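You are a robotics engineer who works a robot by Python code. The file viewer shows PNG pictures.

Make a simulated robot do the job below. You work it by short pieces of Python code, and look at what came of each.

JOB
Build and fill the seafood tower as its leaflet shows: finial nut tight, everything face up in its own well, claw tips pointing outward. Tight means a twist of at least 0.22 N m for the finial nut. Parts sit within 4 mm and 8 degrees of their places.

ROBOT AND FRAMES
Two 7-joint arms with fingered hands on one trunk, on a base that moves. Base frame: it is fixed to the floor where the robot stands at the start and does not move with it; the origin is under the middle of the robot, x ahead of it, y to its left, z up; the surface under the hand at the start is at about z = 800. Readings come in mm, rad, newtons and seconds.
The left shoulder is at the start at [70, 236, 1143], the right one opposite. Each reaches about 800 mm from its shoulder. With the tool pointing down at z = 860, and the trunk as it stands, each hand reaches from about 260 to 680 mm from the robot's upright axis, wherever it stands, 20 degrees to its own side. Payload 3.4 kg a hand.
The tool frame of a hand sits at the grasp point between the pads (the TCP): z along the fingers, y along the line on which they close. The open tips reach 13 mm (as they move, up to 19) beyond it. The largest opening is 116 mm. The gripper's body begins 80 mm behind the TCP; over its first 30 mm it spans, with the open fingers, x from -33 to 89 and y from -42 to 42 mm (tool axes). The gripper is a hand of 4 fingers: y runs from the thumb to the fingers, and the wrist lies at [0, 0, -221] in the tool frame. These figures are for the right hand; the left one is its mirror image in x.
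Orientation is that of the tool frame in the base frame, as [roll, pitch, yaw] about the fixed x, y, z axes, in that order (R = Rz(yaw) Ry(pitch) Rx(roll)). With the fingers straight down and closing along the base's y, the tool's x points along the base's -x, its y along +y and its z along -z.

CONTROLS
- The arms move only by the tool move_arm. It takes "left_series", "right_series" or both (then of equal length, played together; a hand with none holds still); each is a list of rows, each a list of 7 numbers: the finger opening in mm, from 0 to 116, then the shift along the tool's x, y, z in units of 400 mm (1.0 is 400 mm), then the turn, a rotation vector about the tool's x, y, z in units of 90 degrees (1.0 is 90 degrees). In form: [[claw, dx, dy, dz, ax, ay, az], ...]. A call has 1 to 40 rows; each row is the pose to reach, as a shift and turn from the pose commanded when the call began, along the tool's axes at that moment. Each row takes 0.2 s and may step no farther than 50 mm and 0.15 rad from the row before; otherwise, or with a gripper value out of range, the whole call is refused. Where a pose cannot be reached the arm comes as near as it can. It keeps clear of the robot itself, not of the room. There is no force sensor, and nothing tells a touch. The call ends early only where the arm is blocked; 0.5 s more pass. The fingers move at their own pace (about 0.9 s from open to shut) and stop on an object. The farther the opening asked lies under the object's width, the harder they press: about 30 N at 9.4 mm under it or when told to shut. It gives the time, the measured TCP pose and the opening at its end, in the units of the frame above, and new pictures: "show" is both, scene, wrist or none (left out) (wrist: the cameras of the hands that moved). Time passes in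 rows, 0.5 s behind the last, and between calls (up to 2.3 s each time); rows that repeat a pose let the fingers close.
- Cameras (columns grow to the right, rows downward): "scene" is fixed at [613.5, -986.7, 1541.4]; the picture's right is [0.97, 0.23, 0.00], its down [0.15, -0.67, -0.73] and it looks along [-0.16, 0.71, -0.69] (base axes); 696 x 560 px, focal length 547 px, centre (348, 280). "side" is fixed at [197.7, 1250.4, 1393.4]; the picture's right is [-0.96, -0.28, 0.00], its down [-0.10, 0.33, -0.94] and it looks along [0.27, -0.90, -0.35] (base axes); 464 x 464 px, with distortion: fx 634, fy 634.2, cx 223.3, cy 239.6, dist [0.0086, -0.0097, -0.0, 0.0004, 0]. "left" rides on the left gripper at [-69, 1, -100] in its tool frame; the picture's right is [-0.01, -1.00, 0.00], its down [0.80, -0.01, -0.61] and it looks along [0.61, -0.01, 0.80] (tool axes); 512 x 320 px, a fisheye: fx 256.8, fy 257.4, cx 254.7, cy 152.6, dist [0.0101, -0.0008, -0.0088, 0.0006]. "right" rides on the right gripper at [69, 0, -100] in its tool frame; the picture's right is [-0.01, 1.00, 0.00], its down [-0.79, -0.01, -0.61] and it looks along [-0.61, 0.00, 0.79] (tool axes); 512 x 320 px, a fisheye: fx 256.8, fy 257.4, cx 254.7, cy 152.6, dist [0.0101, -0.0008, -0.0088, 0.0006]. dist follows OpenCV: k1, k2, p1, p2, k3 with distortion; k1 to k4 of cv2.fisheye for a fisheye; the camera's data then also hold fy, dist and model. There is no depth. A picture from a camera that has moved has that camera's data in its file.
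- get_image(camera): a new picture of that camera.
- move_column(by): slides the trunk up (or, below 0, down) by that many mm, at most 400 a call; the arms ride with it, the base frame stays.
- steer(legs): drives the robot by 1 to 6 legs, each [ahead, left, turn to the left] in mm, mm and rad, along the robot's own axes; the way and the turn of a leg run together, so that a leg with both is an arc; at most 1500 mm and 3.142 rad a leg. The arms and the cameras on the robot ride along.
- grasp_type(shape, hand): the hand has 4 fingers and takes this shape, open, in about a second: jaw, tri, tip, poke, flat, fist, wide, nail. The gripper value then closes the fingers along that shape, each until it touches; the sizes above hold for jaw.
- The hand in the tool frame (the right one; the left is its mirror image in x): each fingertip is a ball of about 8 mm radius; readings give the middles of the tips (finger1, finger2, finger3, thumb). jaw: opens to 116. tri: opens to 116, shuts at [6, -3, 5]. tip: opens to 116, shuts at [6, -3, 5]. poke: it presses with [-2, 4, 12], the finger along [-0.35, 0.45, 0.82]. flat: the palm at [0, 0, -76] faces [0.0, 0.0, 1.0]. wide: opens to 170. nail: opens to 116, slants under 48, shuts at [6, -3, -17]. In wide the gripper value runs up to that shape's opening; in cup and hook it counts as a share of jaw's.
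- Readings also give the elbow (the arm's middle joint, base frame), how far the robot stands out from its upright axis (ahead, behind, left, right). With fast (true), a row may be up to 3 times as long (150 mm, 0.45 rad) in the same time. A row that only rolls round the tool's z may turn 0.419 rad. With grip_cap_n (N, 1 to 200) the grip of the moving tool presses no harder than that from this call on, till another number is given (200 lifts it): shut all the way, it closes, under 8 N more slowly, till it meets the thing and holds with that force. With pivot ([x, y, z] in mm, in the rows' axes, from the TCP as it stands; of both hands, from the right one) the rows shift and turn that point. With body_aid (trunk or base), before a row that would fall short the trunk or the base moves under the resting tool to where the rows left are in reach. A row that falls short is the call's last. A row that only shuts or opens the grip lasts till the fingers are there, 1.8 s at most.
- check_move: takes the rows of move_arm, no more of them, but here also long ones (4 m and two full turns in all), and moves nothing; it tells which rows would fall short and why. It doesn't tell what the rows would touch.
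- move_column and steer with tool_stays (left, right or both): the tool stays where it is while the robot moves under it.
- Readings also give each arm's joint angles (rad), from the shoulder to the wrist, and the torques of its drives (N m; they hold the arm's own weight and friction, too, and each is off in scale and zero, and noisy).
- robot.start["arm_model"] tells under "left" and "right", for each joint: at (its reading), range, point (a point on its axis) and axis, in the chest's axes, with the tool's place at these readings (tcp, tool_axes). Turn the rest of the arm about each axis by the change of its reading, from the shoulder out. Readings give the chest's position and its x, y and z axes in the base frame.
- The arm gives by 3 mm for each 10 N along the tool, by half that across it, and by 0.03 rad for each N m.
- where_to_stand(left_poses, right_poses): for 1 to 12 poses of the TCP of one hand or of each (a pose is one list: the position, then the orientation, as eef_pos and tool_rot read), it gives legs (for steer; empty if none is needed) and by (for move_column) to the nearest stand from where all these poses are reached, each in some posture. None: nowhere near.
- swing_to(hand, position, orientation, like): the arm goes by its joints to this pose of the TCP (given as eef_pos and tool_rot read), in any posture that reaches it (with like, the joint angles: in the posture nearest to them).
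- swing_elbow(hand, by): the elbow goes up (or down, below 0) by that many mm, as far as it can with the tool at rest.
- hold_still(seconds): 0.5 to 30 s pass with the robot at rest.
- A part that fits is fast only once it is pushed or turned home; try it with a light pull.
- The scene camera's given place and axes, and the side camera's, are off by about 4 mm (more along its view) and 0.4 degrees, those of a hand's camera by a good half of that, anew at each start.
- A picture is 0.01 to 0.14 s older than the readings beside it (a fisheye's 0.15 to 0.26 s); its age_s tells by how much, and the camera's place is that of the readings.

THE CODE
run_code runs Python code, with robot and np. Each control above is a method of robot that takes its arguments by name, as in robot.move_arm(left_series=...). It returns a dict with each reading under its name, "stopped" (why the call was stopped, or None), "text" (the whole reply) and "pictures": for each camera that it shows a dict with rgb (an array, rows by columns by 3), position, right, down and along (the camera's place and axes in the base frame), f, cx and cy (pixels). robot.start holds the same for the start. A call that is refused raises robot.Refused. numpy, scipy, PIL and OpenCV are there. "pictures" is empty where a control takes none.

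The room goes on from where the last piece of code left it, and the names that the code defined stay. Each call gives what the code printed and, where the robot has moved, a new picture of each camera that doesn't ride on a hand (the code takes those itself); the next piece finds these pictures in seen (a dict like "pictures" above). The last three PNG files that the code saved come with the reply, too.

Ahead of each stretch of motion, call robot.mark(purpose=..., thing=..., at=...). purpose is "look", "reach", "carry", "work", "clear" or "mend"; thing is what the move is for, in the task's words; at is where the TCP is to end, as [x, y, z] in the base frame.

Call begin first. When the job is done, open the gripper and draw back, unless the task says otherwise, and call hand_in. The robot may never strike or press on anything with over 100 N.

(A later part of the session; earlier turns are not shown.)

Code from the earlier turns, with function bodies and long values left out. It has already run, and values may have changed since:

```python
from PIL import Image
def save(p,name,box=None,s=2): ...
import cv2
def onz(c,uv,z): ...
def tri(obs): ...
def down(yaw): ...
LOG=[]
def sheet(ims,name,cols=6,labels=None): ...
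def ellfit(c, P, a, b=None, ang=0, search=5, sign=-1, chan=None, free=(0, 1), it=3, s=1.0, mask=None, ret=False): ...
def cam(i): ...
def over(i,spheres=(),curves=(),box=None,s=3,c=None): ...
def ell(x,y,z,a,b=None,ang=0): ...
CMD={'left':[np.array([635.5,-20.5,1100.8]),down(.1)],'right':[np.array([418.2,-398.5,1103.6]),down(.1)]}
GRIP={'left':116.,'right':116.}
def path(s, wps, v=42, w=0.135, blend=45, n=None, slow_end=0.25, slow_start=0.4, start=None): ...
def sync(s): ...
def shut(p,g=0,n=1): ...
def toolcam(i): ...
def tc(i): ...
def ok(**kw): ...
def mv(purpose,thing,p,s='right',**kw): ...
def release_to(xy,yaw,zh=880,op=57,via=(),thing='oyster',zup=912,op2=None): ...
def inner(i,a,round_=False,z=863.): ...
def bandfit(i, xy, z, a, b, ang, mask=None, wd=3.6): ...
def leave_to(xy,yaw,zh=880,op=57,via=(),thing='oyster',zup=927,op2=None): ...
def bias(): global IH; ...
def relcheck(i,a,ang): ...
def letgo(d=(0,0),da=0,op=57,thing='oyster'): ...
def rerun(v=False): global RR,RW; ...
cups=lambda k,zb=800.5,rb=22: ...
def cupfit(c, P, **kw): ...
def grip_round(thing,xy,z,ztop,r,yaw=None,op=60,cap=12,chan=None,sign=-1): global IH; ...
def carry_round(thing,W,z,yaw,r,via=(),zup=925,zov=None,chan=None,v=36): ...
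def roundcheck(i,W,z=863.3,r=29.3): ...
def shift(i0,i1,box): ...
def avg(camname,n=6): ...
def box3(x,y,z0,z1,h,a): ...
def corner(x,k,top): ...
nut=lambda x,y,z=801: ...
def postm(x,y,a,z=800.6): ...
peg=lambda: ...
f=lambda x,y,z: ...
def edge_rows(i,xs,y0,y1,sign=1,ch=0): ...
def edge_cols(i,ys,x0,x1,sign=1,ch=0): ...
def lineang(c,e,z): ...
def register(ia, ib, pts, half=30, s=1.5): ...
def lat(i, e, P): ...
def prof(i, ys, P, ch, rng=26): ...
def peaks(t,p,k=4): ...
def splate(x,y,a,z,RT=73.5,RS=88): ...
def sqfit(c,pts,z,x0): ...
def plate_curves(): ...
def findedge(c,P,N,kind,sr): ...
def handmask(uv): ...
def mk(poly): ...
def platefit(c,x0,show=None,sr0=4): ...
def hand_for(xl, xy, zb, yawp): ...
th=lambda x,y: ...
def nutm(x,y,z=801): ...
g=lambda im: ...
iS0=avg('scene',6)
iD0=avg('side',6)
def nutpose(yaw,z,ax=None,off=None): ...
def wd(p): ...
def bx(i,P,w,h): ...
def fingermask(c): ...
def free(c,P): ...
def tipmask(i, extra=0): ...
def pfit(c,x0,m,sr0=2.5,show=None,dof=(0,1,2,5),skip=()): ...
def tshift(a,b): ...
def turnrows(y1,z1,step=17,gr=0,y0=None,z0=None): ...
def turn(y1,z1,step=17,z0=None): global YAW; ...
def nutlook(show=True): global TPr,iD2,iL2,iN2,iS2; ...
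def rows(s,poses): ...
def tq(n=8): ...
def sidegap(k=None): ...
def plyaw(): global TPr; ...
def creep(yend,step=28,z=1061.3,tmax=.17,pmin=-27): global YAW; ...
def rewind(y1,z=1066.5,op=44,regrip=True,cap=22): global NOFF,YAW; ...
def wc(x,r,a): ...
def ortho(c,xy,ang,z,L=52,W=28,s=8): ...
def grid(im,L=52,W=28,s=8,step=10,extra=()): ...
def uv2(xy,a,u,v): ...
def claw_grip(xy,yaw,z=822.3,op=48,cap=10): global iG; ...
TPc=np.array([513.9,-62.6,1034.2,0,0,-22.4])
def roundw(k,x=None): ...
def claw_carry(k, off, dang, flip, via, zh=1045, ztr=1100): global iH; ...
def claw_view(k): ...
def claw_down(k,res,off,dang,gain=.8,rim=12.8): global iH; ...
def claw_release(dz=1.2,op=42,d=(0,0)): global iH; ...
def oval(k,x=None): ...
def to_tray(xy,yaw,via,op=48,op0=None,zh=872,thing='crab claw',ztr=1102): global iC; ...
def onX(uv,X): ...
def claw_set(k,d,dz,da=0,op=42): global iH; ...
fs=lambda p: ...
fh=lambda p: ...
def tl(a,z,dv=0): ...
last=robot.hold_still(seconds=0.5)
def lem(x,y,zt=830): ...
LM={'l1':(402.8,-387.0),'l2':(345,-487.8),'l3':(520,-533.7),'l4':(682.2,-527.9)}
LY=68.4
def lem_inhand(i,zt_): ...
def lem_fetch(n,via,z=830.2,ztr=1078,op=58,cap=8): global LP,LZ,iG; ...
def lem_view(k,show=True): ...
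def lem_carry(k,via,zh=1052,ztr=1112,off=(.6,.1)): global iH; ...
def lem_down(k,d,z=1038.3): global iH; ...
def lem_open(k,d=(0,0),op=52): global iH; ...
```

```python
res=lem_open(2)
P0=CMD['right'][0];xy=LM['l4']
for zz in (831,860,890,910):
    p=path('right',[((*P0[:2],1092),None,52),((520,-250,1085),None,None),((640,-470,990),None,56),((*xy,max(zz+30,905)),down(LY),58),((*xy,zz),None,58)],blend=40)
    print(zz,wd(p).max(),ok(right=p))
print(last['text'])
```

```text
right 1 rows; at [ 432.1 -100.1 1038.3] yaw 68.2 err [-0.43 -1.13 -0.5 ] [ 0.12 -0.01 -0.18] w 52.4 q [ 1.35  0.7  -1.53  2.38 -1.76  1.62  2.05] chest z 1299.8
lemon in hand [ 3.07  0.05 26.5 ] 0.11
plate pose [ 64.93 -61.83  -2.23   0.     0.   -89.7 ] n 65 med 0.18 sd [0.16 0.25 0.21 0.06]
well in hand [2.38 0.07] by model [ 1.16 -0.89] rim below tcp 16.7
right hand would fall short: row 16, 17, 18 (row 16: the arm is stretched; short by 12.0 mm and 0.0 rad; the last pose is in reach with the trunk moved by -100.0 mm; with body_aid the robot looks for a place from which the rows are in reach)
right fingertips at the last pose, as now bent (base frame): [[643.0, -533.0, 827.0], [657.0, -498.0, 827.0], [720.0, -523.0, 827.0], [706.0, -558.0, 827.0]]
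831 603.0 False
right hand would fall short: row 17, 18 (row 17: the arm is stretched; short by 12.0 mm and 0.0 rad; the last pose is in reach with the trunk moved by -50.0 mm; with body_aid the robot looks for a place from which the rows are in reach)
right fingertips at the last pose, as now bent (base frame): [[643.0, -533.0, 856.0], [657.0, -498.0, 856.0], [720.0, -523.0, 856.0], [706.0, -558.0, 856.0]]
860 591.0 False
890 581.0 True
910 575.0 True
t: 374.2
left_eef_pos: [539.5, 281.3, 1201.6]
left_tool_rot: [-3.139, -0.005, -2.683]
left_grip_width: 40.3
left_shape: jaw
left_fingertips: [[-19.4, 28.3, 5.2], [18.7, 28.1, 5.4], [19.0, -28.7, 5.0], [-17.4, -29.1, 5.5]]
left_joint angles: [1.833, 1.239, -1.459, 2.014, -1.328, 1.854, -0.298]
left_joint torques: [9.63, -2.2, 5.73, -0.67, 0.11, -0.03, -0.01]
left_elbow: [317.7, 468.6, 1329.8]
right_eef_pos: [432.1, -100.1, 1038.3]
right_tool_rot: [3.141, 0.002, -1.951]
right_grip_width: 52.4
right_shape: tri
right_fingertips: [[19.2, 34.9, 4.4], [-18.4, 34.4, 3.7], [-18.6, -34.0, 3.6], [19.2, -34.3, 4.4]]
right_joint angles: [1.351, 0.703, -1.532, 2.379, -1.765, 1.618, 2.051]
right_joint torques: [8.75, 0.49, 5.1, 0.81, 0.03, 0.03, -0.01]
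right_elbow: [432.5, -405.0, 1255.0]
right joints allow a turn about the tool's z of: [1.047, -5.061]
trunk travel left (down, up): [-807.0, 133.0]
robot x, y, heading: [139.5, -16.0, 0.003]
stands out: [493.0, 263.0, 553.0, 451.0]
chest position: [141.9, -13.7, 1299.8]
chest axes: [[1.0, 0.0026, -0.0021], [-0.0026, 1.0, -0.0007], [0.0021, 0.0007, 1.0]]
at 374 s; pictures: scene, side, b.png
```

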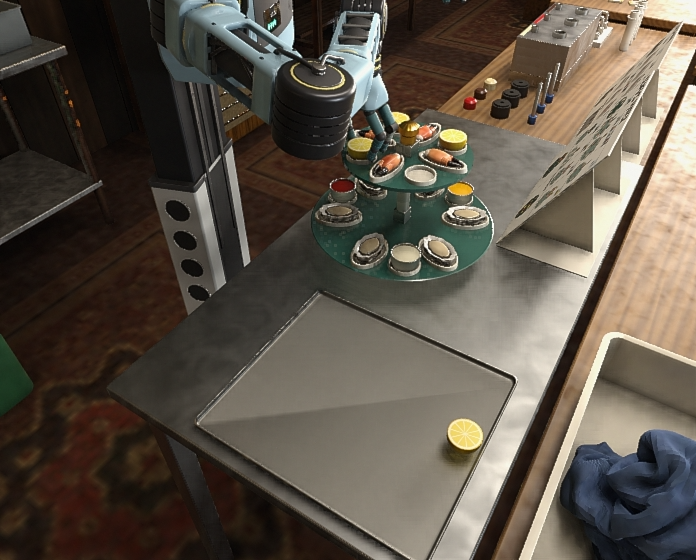

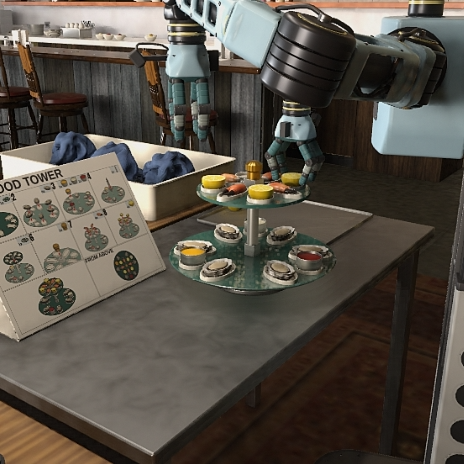

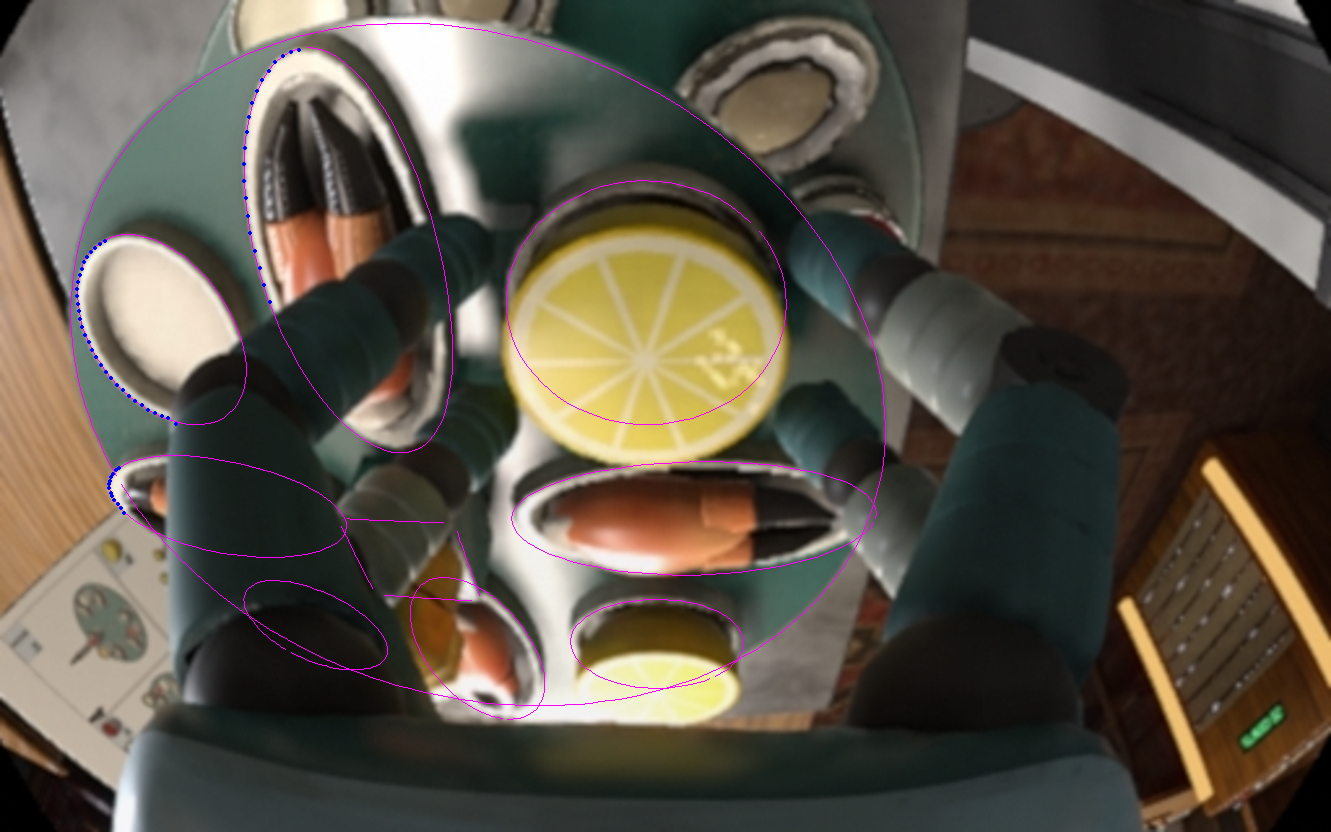

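```python
print('leaflet top corners')
cs,cd=cam(iS0),cam(iD0)
sheet([over(iS0,box=(480,0,696,290),s=2.5),over(iD0,box=(0,130,200,350),s=3.3)],'a.png',cols=2)
LH=[(np.array([540,281,1106.]),45),(np.array([610,316,1206.]),25)]
sheet([over(iS0,box=(380,0,696,290),s=2.3,spheres=LH),over(iD0,box=(0,60,260,350),s=2.3,spheres=LH)],'a.png',cols=2)
print(tri([(cs,np.array([553.,148.])),(cd,np.array([118.,153.]))]))
print(onz(cs,np.array([497.,243.]),801),onz(cd,np.array([165.,270.]),801),onz(cd,np.array([17.,339.]),801))
```

```text
leaflet top corners
(array([ 790.7,  -36.5, 1051.8]), [[10.6, -6.4], [13.3, 10.4]])
[718.68 -32.62 801.  ] [715.7  -34.16 801.  ] [860.26 352.64 801.  ]
at 374 s; pictures: a.png
```

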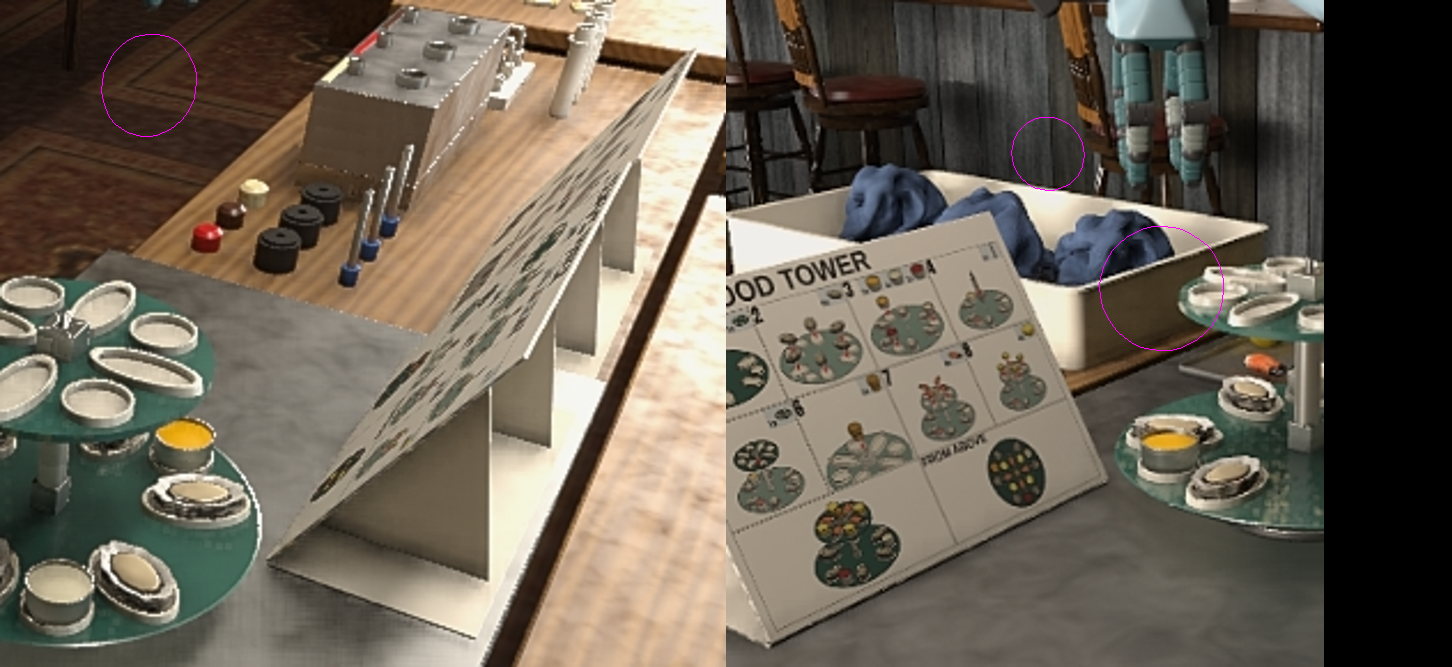

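```python
P0=CMD['right'][0];xy=LM['l4']
p=path('right',[((*P0[:2],1092),None,52),((520,-250,1085),None,None),((660,-500,1005),None,58),((*xy,965),down(LY),58)],blend=40,slow_start=.3,v=43)
print(wd(p).min(),wd(p).max())
mv('reach','lemon half',p)
robot.mark(purpose='reach',thing='lemon half',at=[*xy,865.0])
last=robot.move_column(by=-100);sync('right');sync('left');print(last['stopped'],CMD['right'][0],last['right_eef_pos'],last['chest position'])
SH=np.array([208,-251,1200.])
iC=avg('right',2)
par,e=ellfit(cam(iC),(*xy,830),26,search=4,free=(0,1,2),chan=(.5,.5,-.3));print(par,e,tc(iC))
Image.fromarray(over(iC,curves=[ell(par[0],par[1],830,par[2])],s=2)).save('a.png')
```

```text
271.0 561.0
right 16 rows; at [ 683.1 -528.6  963.9] yaw 68.3 err [ 0.9 -0.7 -1.1] [ 0.12 -0.01 -0.07] w 57.5 q [ 1.25  0.92 -1.38  0.75 -1.66  1.38  0.21] chest z 1301.3
None [ 682.53 -528.12  864.17] [683.0, -528.9, 863.9] [141.8, -15.1, 1201.7]
[ 682.08 -528.5    25.66   25.66    0.  ] 0.10909444570761885 [ 682.19 -528.23  864.37]
at 381 s; pictures: scene, side, a.png
```

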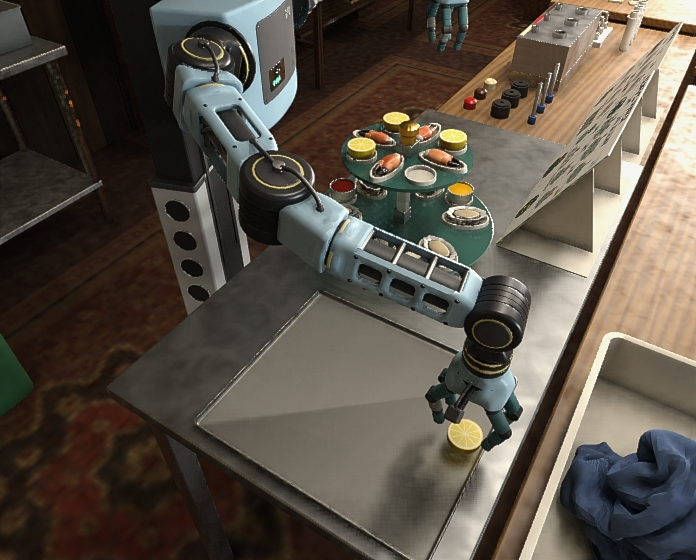

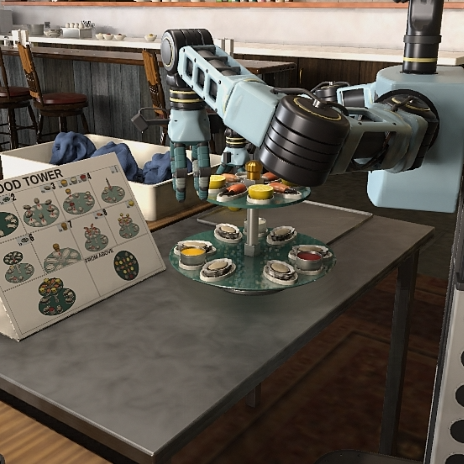

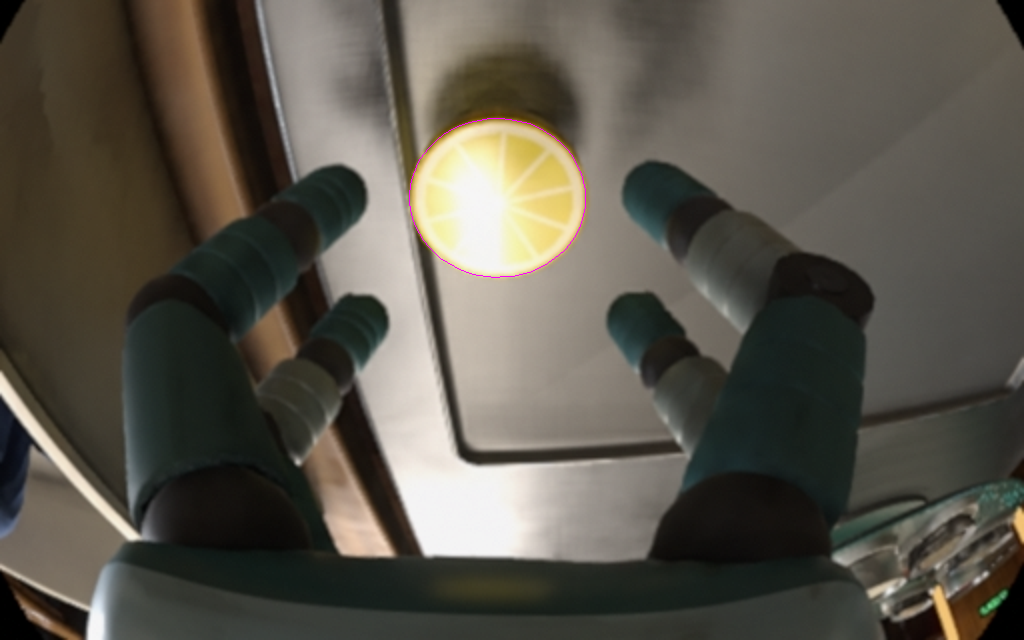

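```python
P0,R=CMD['right']
tgt=np.r_[P0[:2]+(par[:2]-tc(iC)[:2]),P0[2]-34.0]
p=path('right',[(tgt,R,58)],v=20,slow_start=.6,slow_end=.2)
mv('reach','lemon half',shut(p),grip_cap_n=8)
iG=avg('right',2);print(last['right_fingertips'],tc(iG));LZ=tc(iG)[2]-830
LP=lem_inhand(iG,LZ)
Image.fromarray(over(iG,curves=[ell(LP[0],LP[1],-LZ,LP[2])],c=toolcam(iG),s=2)).save('a.png')
```

```text
right 5 rows; at [ 684.  -527.6  831.3] yaw 68.2 err [1.57 0.79 1.12] [ 0.16  0.1  -0.19] w 34.6 q [ 1.21  0.85 -1.43  0.65 -1.6   1.3   0.16] chest z 1201.6
[[18.7, 26.4, 4.5], [-18.8, 25.7, 4.8], [-19.1, -23.9, 4.5], [19.5, -24.3, 4.0]] [ 682.8  -527.86  830.68]
lemon in hand [ 0.78  0.8  25.66] 0.1
at 383 s; pictures: scene, side, a.png
```

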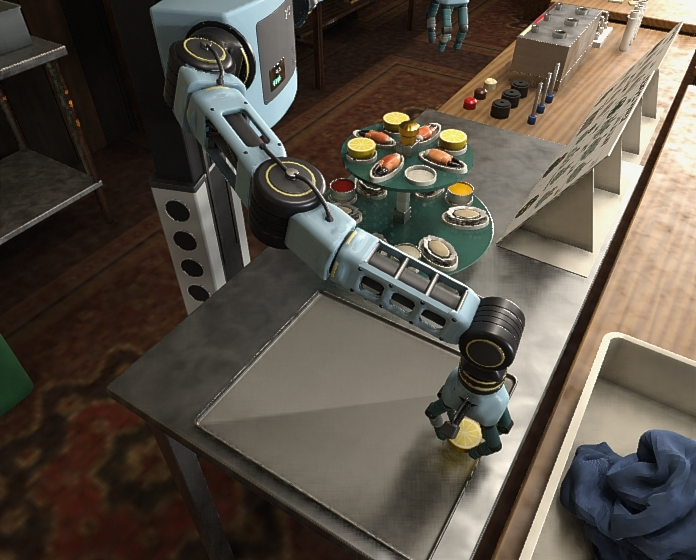

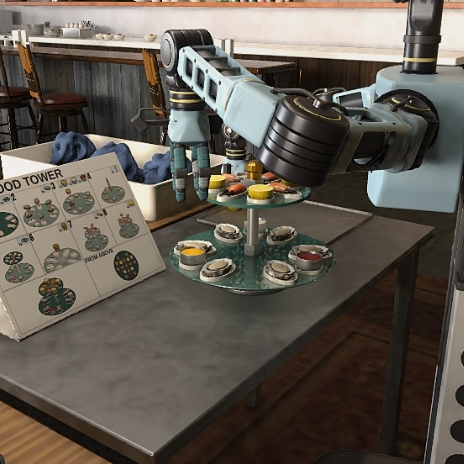

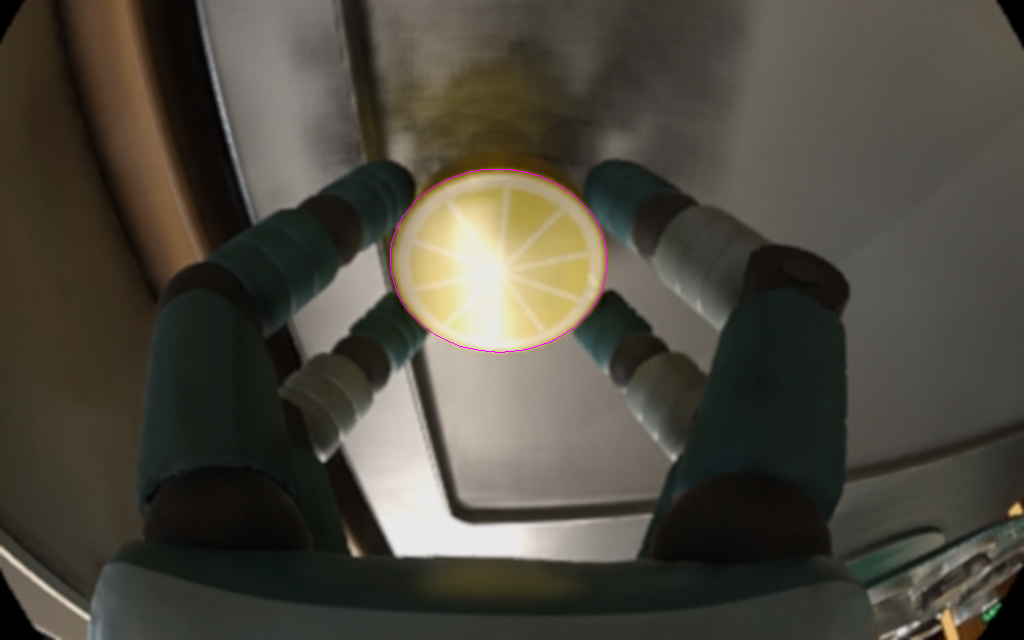

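```python
res=lem_carry(3,[((615,-370,1020),None,0),((565,-255,1082),None,0)],ztr=1082,off=(.9,.4),zh=1052);print(last['right_elbow'])
```

```text
365.0 16
right 16 rows; at [ 549.9 -145.1 1051.7] yaw 68.3 err [ 0.17 -1.12 -0.3 ] [ 0.12 -0.01 -0.07] w 34.8 q [ 1.63  0.76 -1.4   2.   -1.44  1.75  1.63] chest z 1199.6
[[19.0, 26.0, 3.9], [-19.5, 25.3, 4.1], [-18.6, -24.0, 5.0], [19.5, -24.3, 4.0]] [ 549.85 -144.49 1051.52]
lemon in hand [ 1.65 -0.16 26.06] 0.33
plate pose [ 61.69  61.86 -16.6    0.     0.   -89.48] n 56 med 0.21 sd [0.1  0.15 0.18 0.06]
well in hand [ 0.04 -0.93] by model [1.34 0.7 ] rim below tcp 31.1
[424.5, -418.4, 1216.0]
at 388 s; pictures: scene, side, b.png
```

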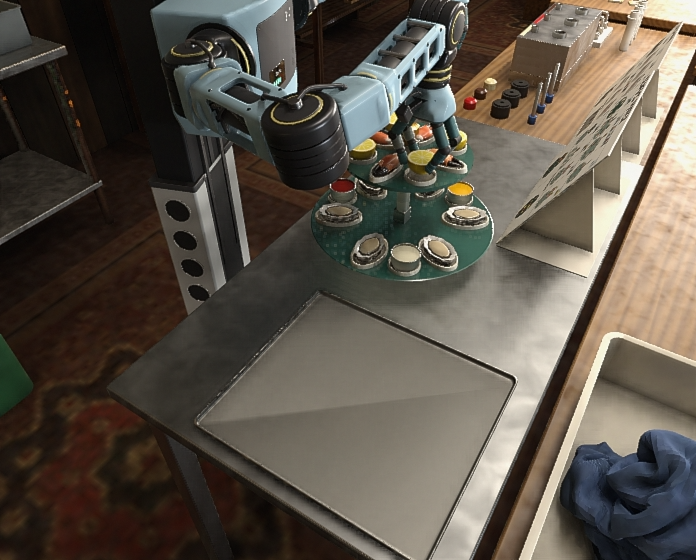

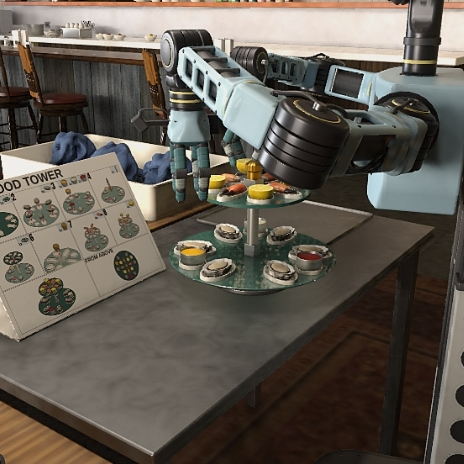

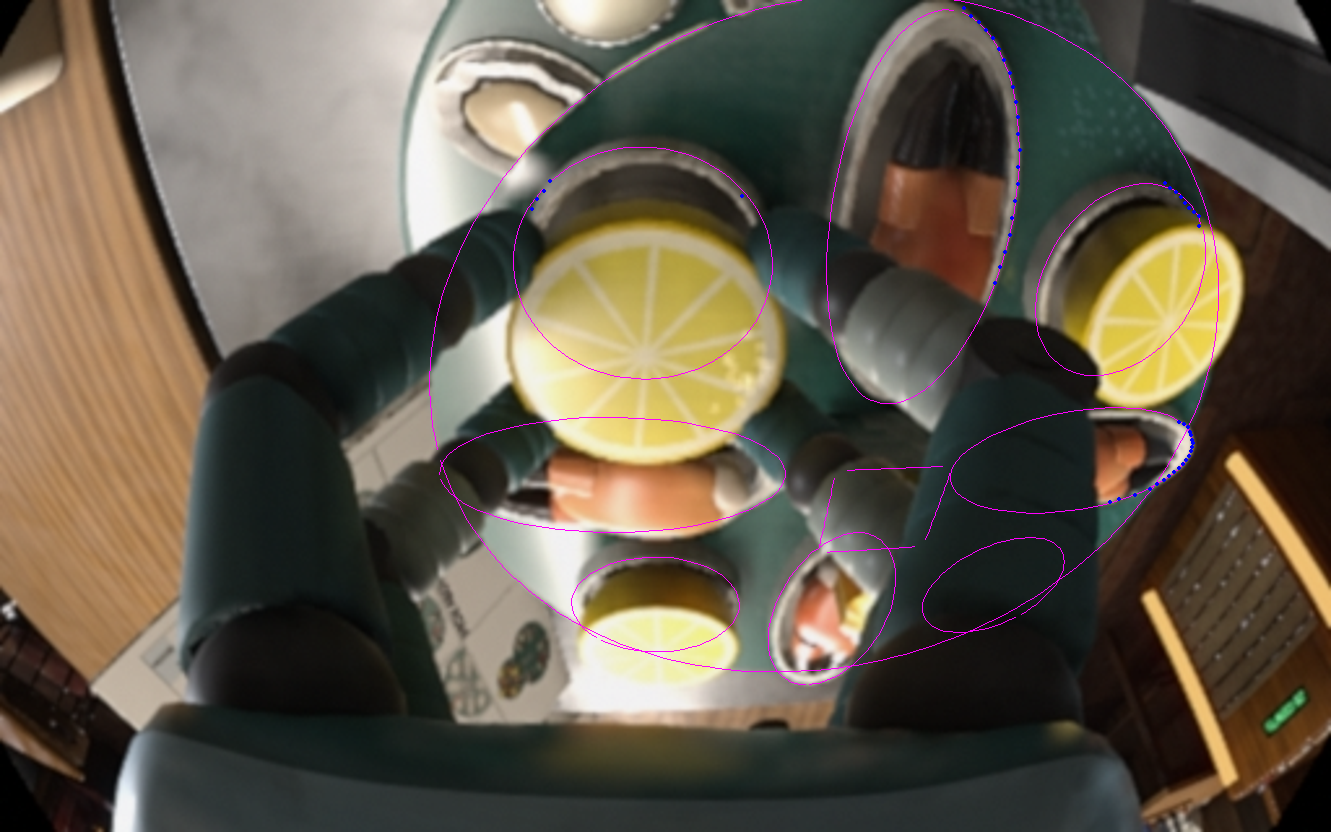

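```python
res=lem_down(3,(0,-.6),z=1038.8)
```

```text
right 3 rows; at [ 549.9 -143.8 1039. ] yaw 68.2 err [-0.39  0.4   0.2 ] [ 0.12 -0.01 -0.18] w 34.8 q [ 1.61  0.77 -1.41  2.01 -1.47  1.72  1.63] chest z 1199.6
[[19.0, 26.0, 3.9], [-19.5, 25.3, 4.1], [-18.6, -24.0, 5.0], [19.5, -24.3, 4.0]] [ 549.83 -144.68 1038.52] [10.18, 0.55, 6.13, -0.22, 0.0, 0.02, 0.06]
lemon in hand [ 1.55 -0.14 26.03] 0.31
plate pose [ 62.85  63.47  -4.02   0.     0.   -89.55] n 51 med 0.13 sd [0.13 0.19 0.19 0.05]
well in hand [1.12 0.76] by model [1.52 0.75] rim below tcp 18.5
at 389 s; pictures: scene, side, b.png
```

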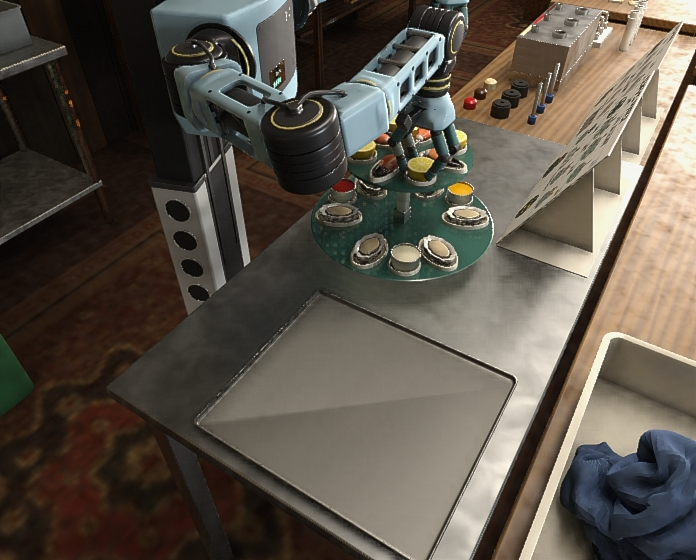

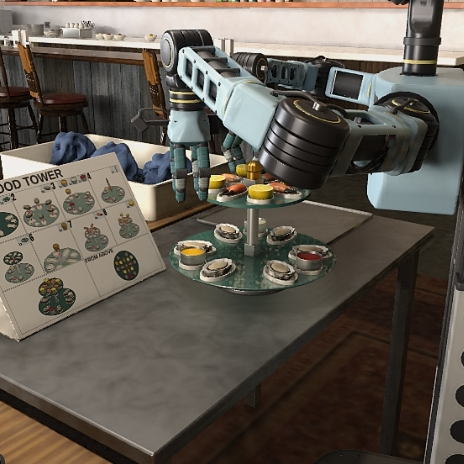

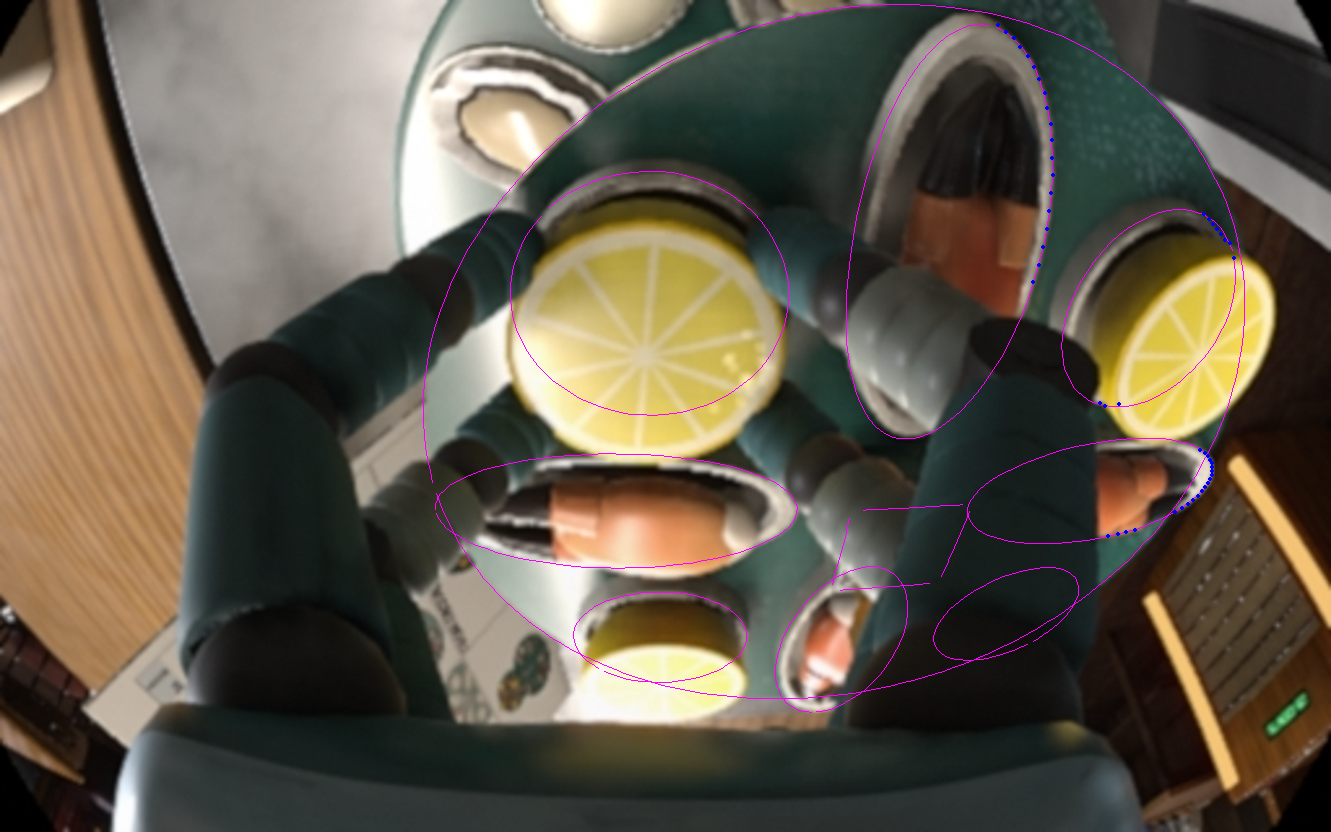

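```python
P0,R=CMD['right']
p=[(P0,R,52)];GRIP_=GRIP['right'];GRIP['right']=52
p+=path('right',[((*P0[:2],1085),None,54),((545,-150,1150),None,80)],slow_start=.25,slow_end=.2,blend=20,v=38);GRIP['right']=GRIP_
mv('clear','lemon half',p)
iF=avg('right',4);iSf=avg('scene',6);iDf=avg('side',6);iLf=avg('left',4)
save(LOG[iF]['p'],'a.png',s=2.8);save(LOG[iLf]['p'],'b.png',s=2.4)
```

```text
right 7 rows; at [ 545.7 -150.9 1148.8] yaw 68.2 err [ 0.7 -0.9 -1.2] [ 0.16  0.1  -0.18] w 79.5 q [ 1.95  0.74 -1.46  1.88 -1.19  1.82  1.58] chest z 1199.9
at 392 s; pictures: scene, side, a.png, b.png
```

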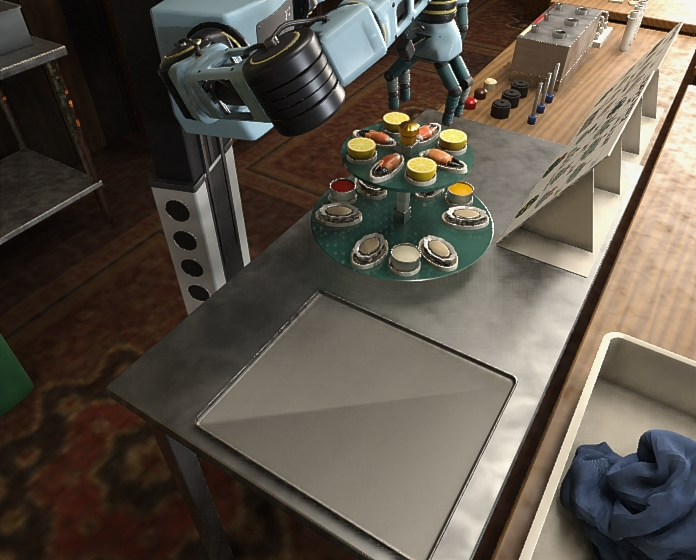

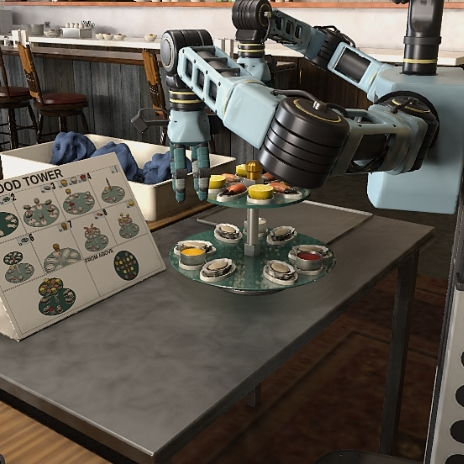

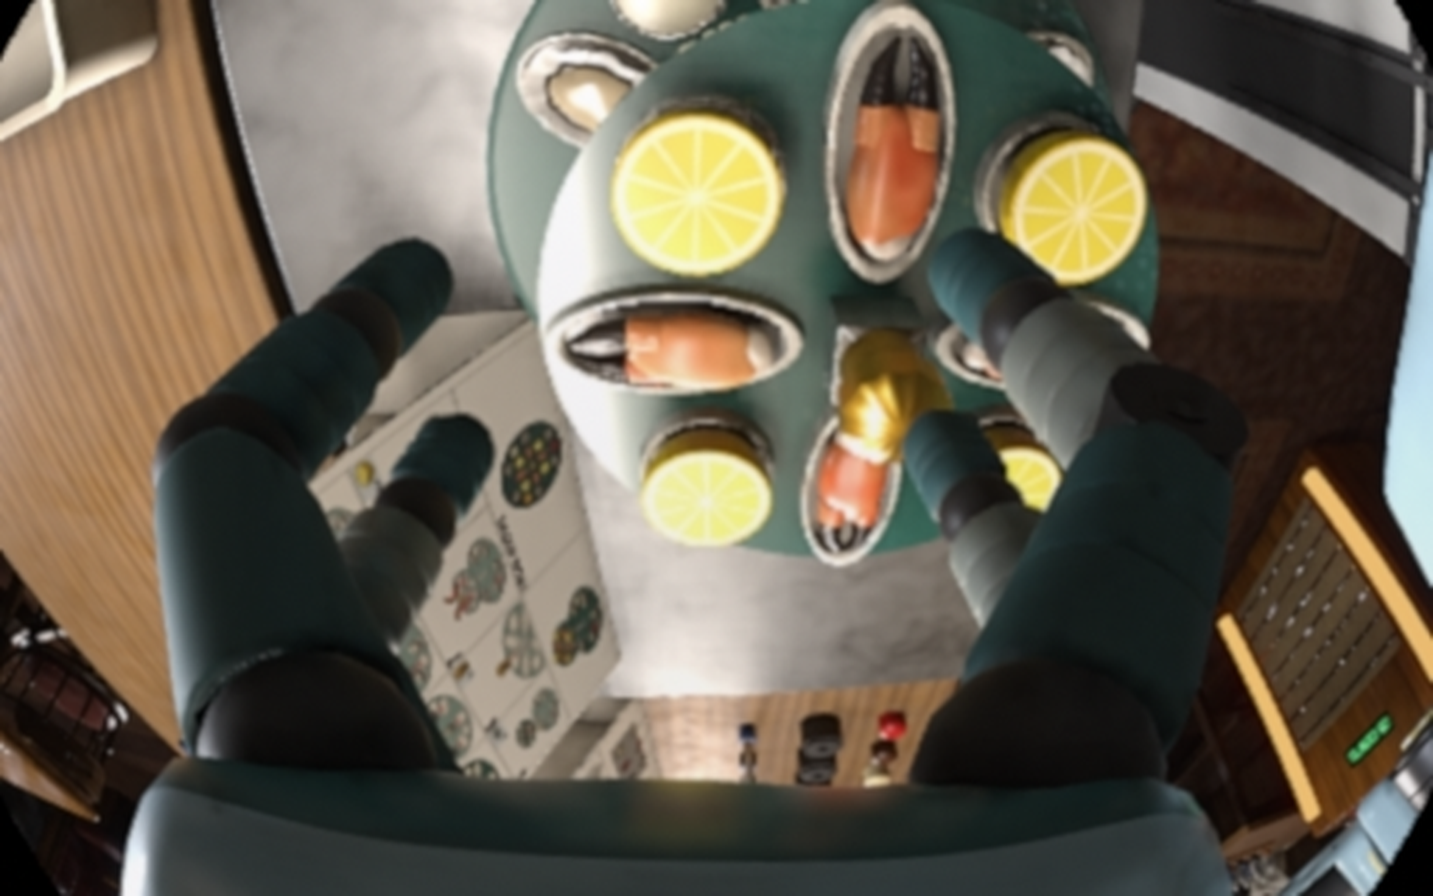

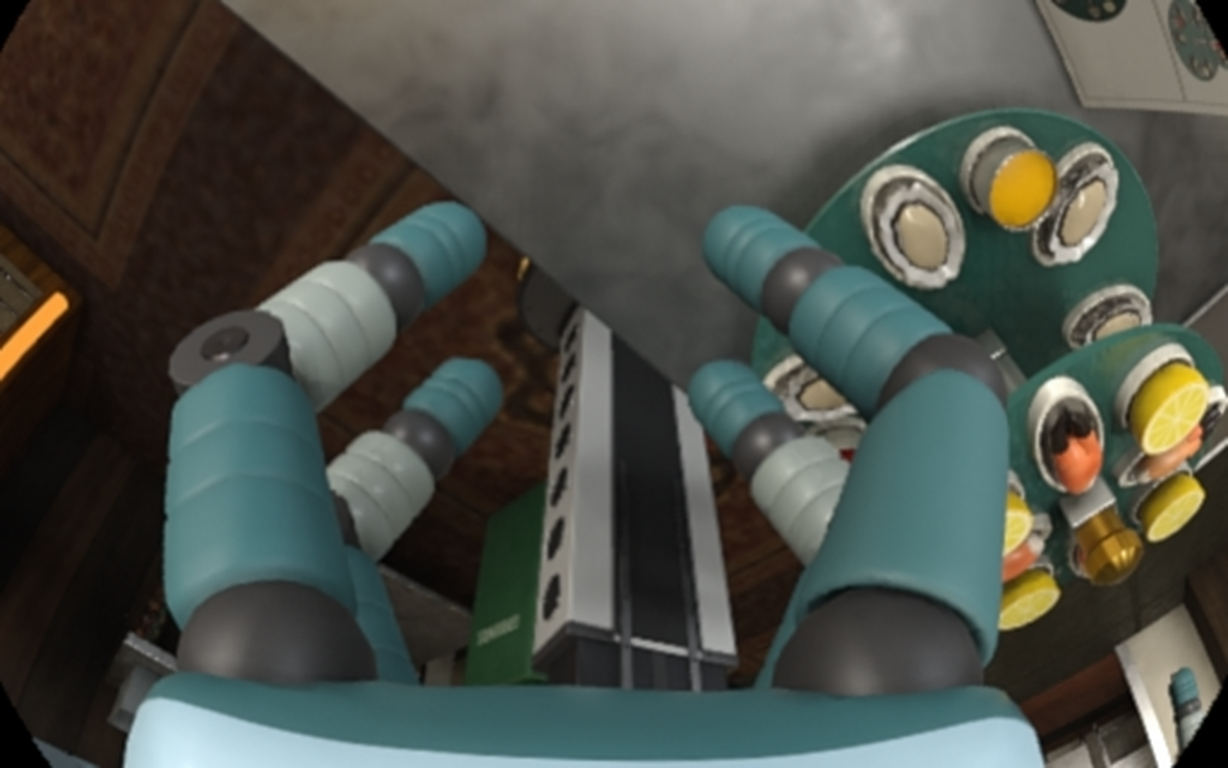

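```python
MK3=np.zeros((320,512),np.uint8)
cv2.fillPoly(MK3,[np.array([[325,78],[365,78],[450,135],[512,320],[320,320],[318,150]])],1)
cv2.circle(MK3,(316,143),26,1,-1)
for cc_,r_ in (((249,69),33),((385,75),28),((252,175),26)):cv2.circle(MK3,cc_,r_,1,-1)
x=pfit(cam(iF),[*TPc[:3],0,0,TPc[5]],MK3,sr0=4)
cur=[]
for k in (0,2,3):
    W=roundw(k,x);par,e=ellfit(cam(iF),(*W,x[2]+3.0),25.7,search=3.5,free=(0,1,2),chan=(.5,.5,-.3));print('lemon',k,par[:2]-W,par[2].round(1),round(e,2))
for k in range(4):
    W=roundw(k,x);par,e=ellfit(cam(iSf),(*W,1036.5),25.7,search=3.5,free=(0,1),chan=(.6,.6,-.2));print('scene lemon',k,par[:2]-W,round(e,2))
    cur.append(ell(*W,x[2]+3,25.7))
    W,A=oval(k,x);cur.append(ell(*W,x[2]-11,38.5,14.5,A))
Image.fromarray(over(iF,curves=cur+splate(x[0],x[1],x[5],x[2])[:4],box=(180,0,430,210),s=5)).save('a.png')
print('lower tier shift',shift(iS0,iSf,(320,200,490,275)),shift(iD0,iDf,(170,235,330,290)))
sheet([g(over(iSf,box=(305,105,500,285),s=5)),g(over(iDf,box=(160,155,340,300),s=5))],'b.png',cols=2)
```

```text
plate pose [ 513.55  -64.45 1036.44    0.      0.    -21.12] n 114 med 0.18 sd [0.07 0.17 0.22 0.05]
lemon 0 [ 0.03 -0.05] 26.2 0.11
lemon 2 [-1.38  1.75] 26.2 0.1
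lemon 3 [ 0.17 -0.13] 26.1 0.1
scene lemon 0 [0.43 0.21] 0.49
scene lemon 1 [0.03 2.48] 0.32
scene lemon 2 [-0.63  2.83] 0.29
scene lemon 3 [0.55 0.93] 0.32
lower tier shift (array([0.01, 0.01], dtype=float32), 0.993) (array([-0.  ,  0.03], dtype=float32), 0.992)
at 392 s; pictures: a.png, b.png
```

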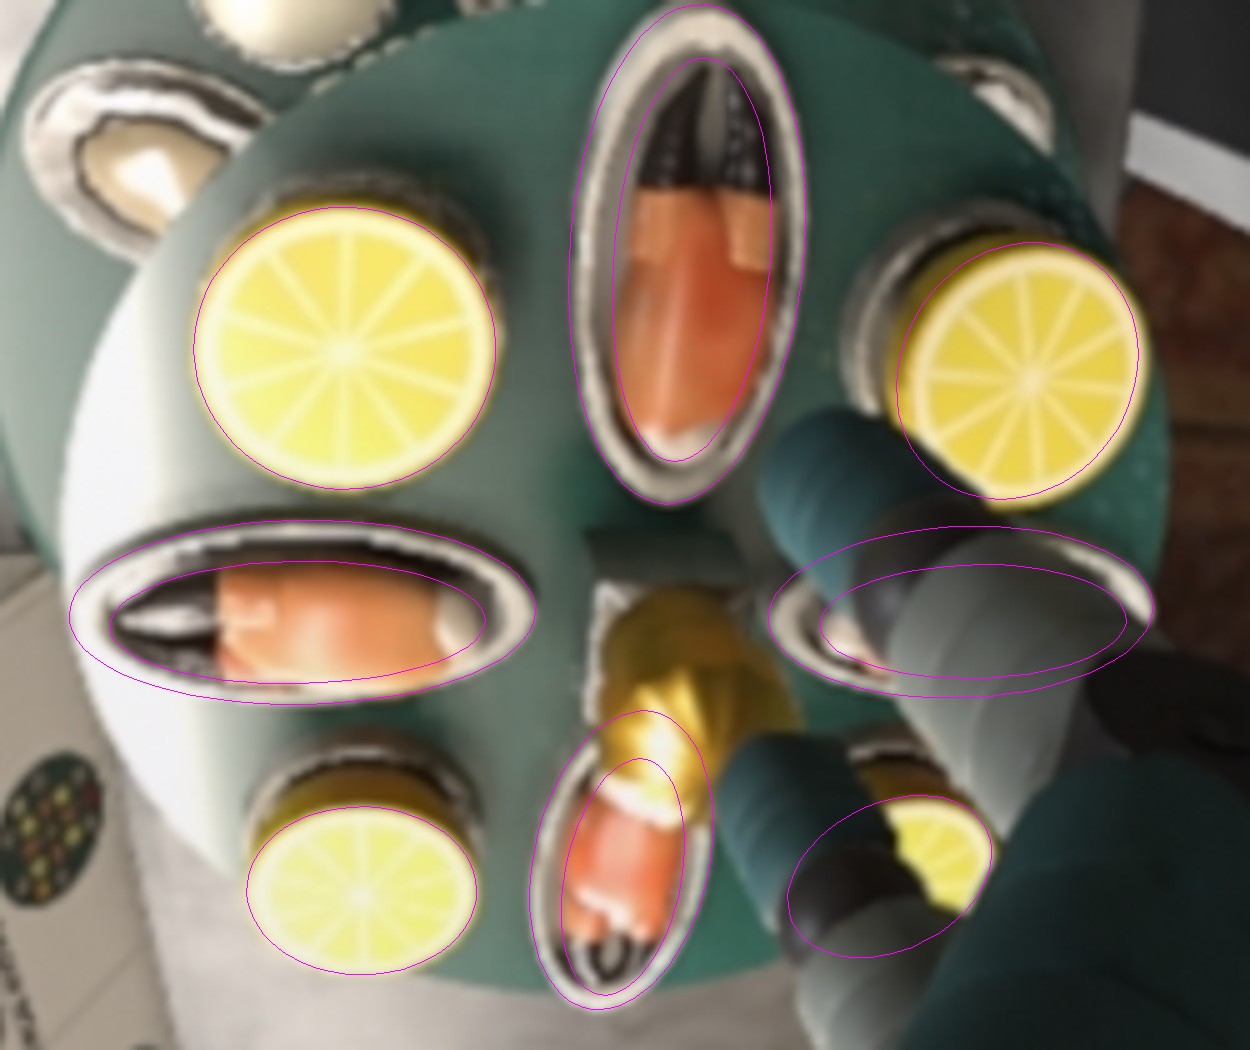

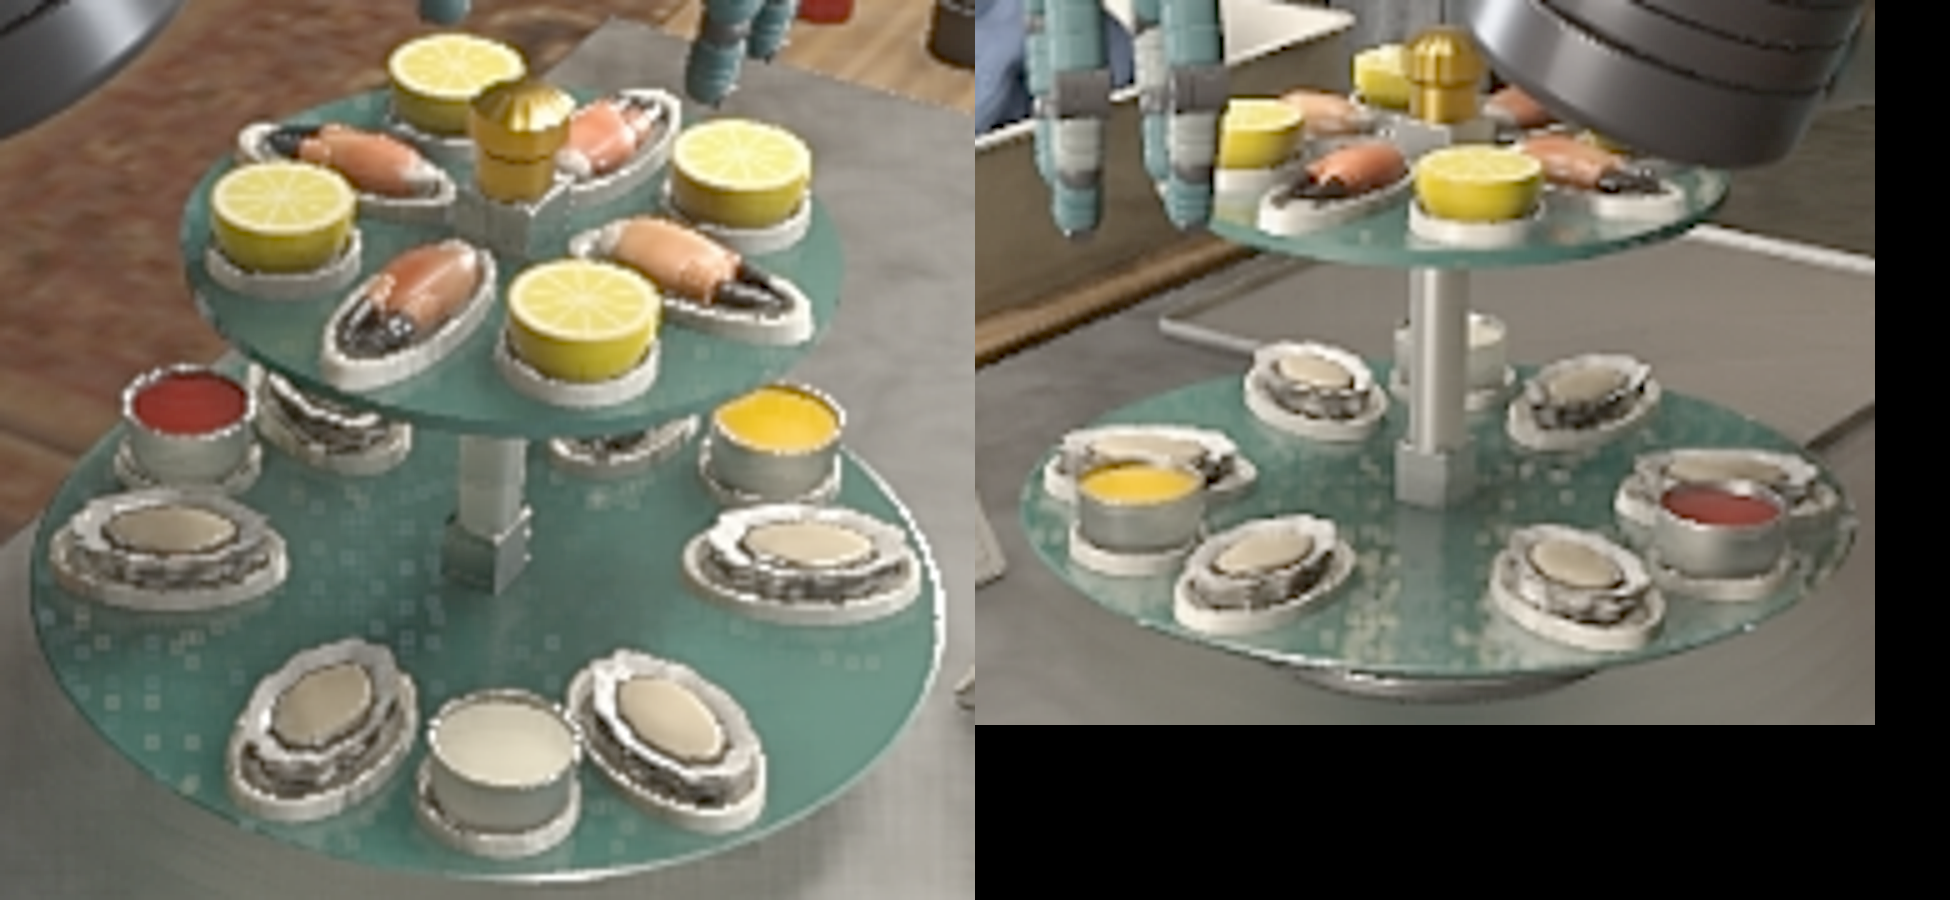

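```python
p=path('right',[((520,-400,1130),None,80)],v=42,slow_start=.4,slow_end=.25)
mv('clear','seafood tower',p)
iSe=avg('scene',6);iDe=avg('side',6)
print(shift(iSf,iSe,(345,135,470,192)),shift(iS0,iSe,(320,200,490,275)),last['left_eef_pos'],last['left_grip_width'])
save(LOG[iSe]['p'],'a.png',box=(290,90,520,300),s=5)
```

```text
right 9 rows; at [ 520.5 -400.6 1130.1] yaw 68.2 err [ 0.5 -0.6  0.1] [ 0.16  0.1  -0.18] w 79.7 q [ 1.86  1.44 -1.39  1.93 -1.35  1.99  0.93] chest z 1200.5
(array([0., 0.], dtype=float32), 0.46) (array([0.03, 0.01], dtype=float32), 0.98) [539.7, 278.9, 1101.6] 40.3
at 395 s; pictures: scene, side, a.png
```

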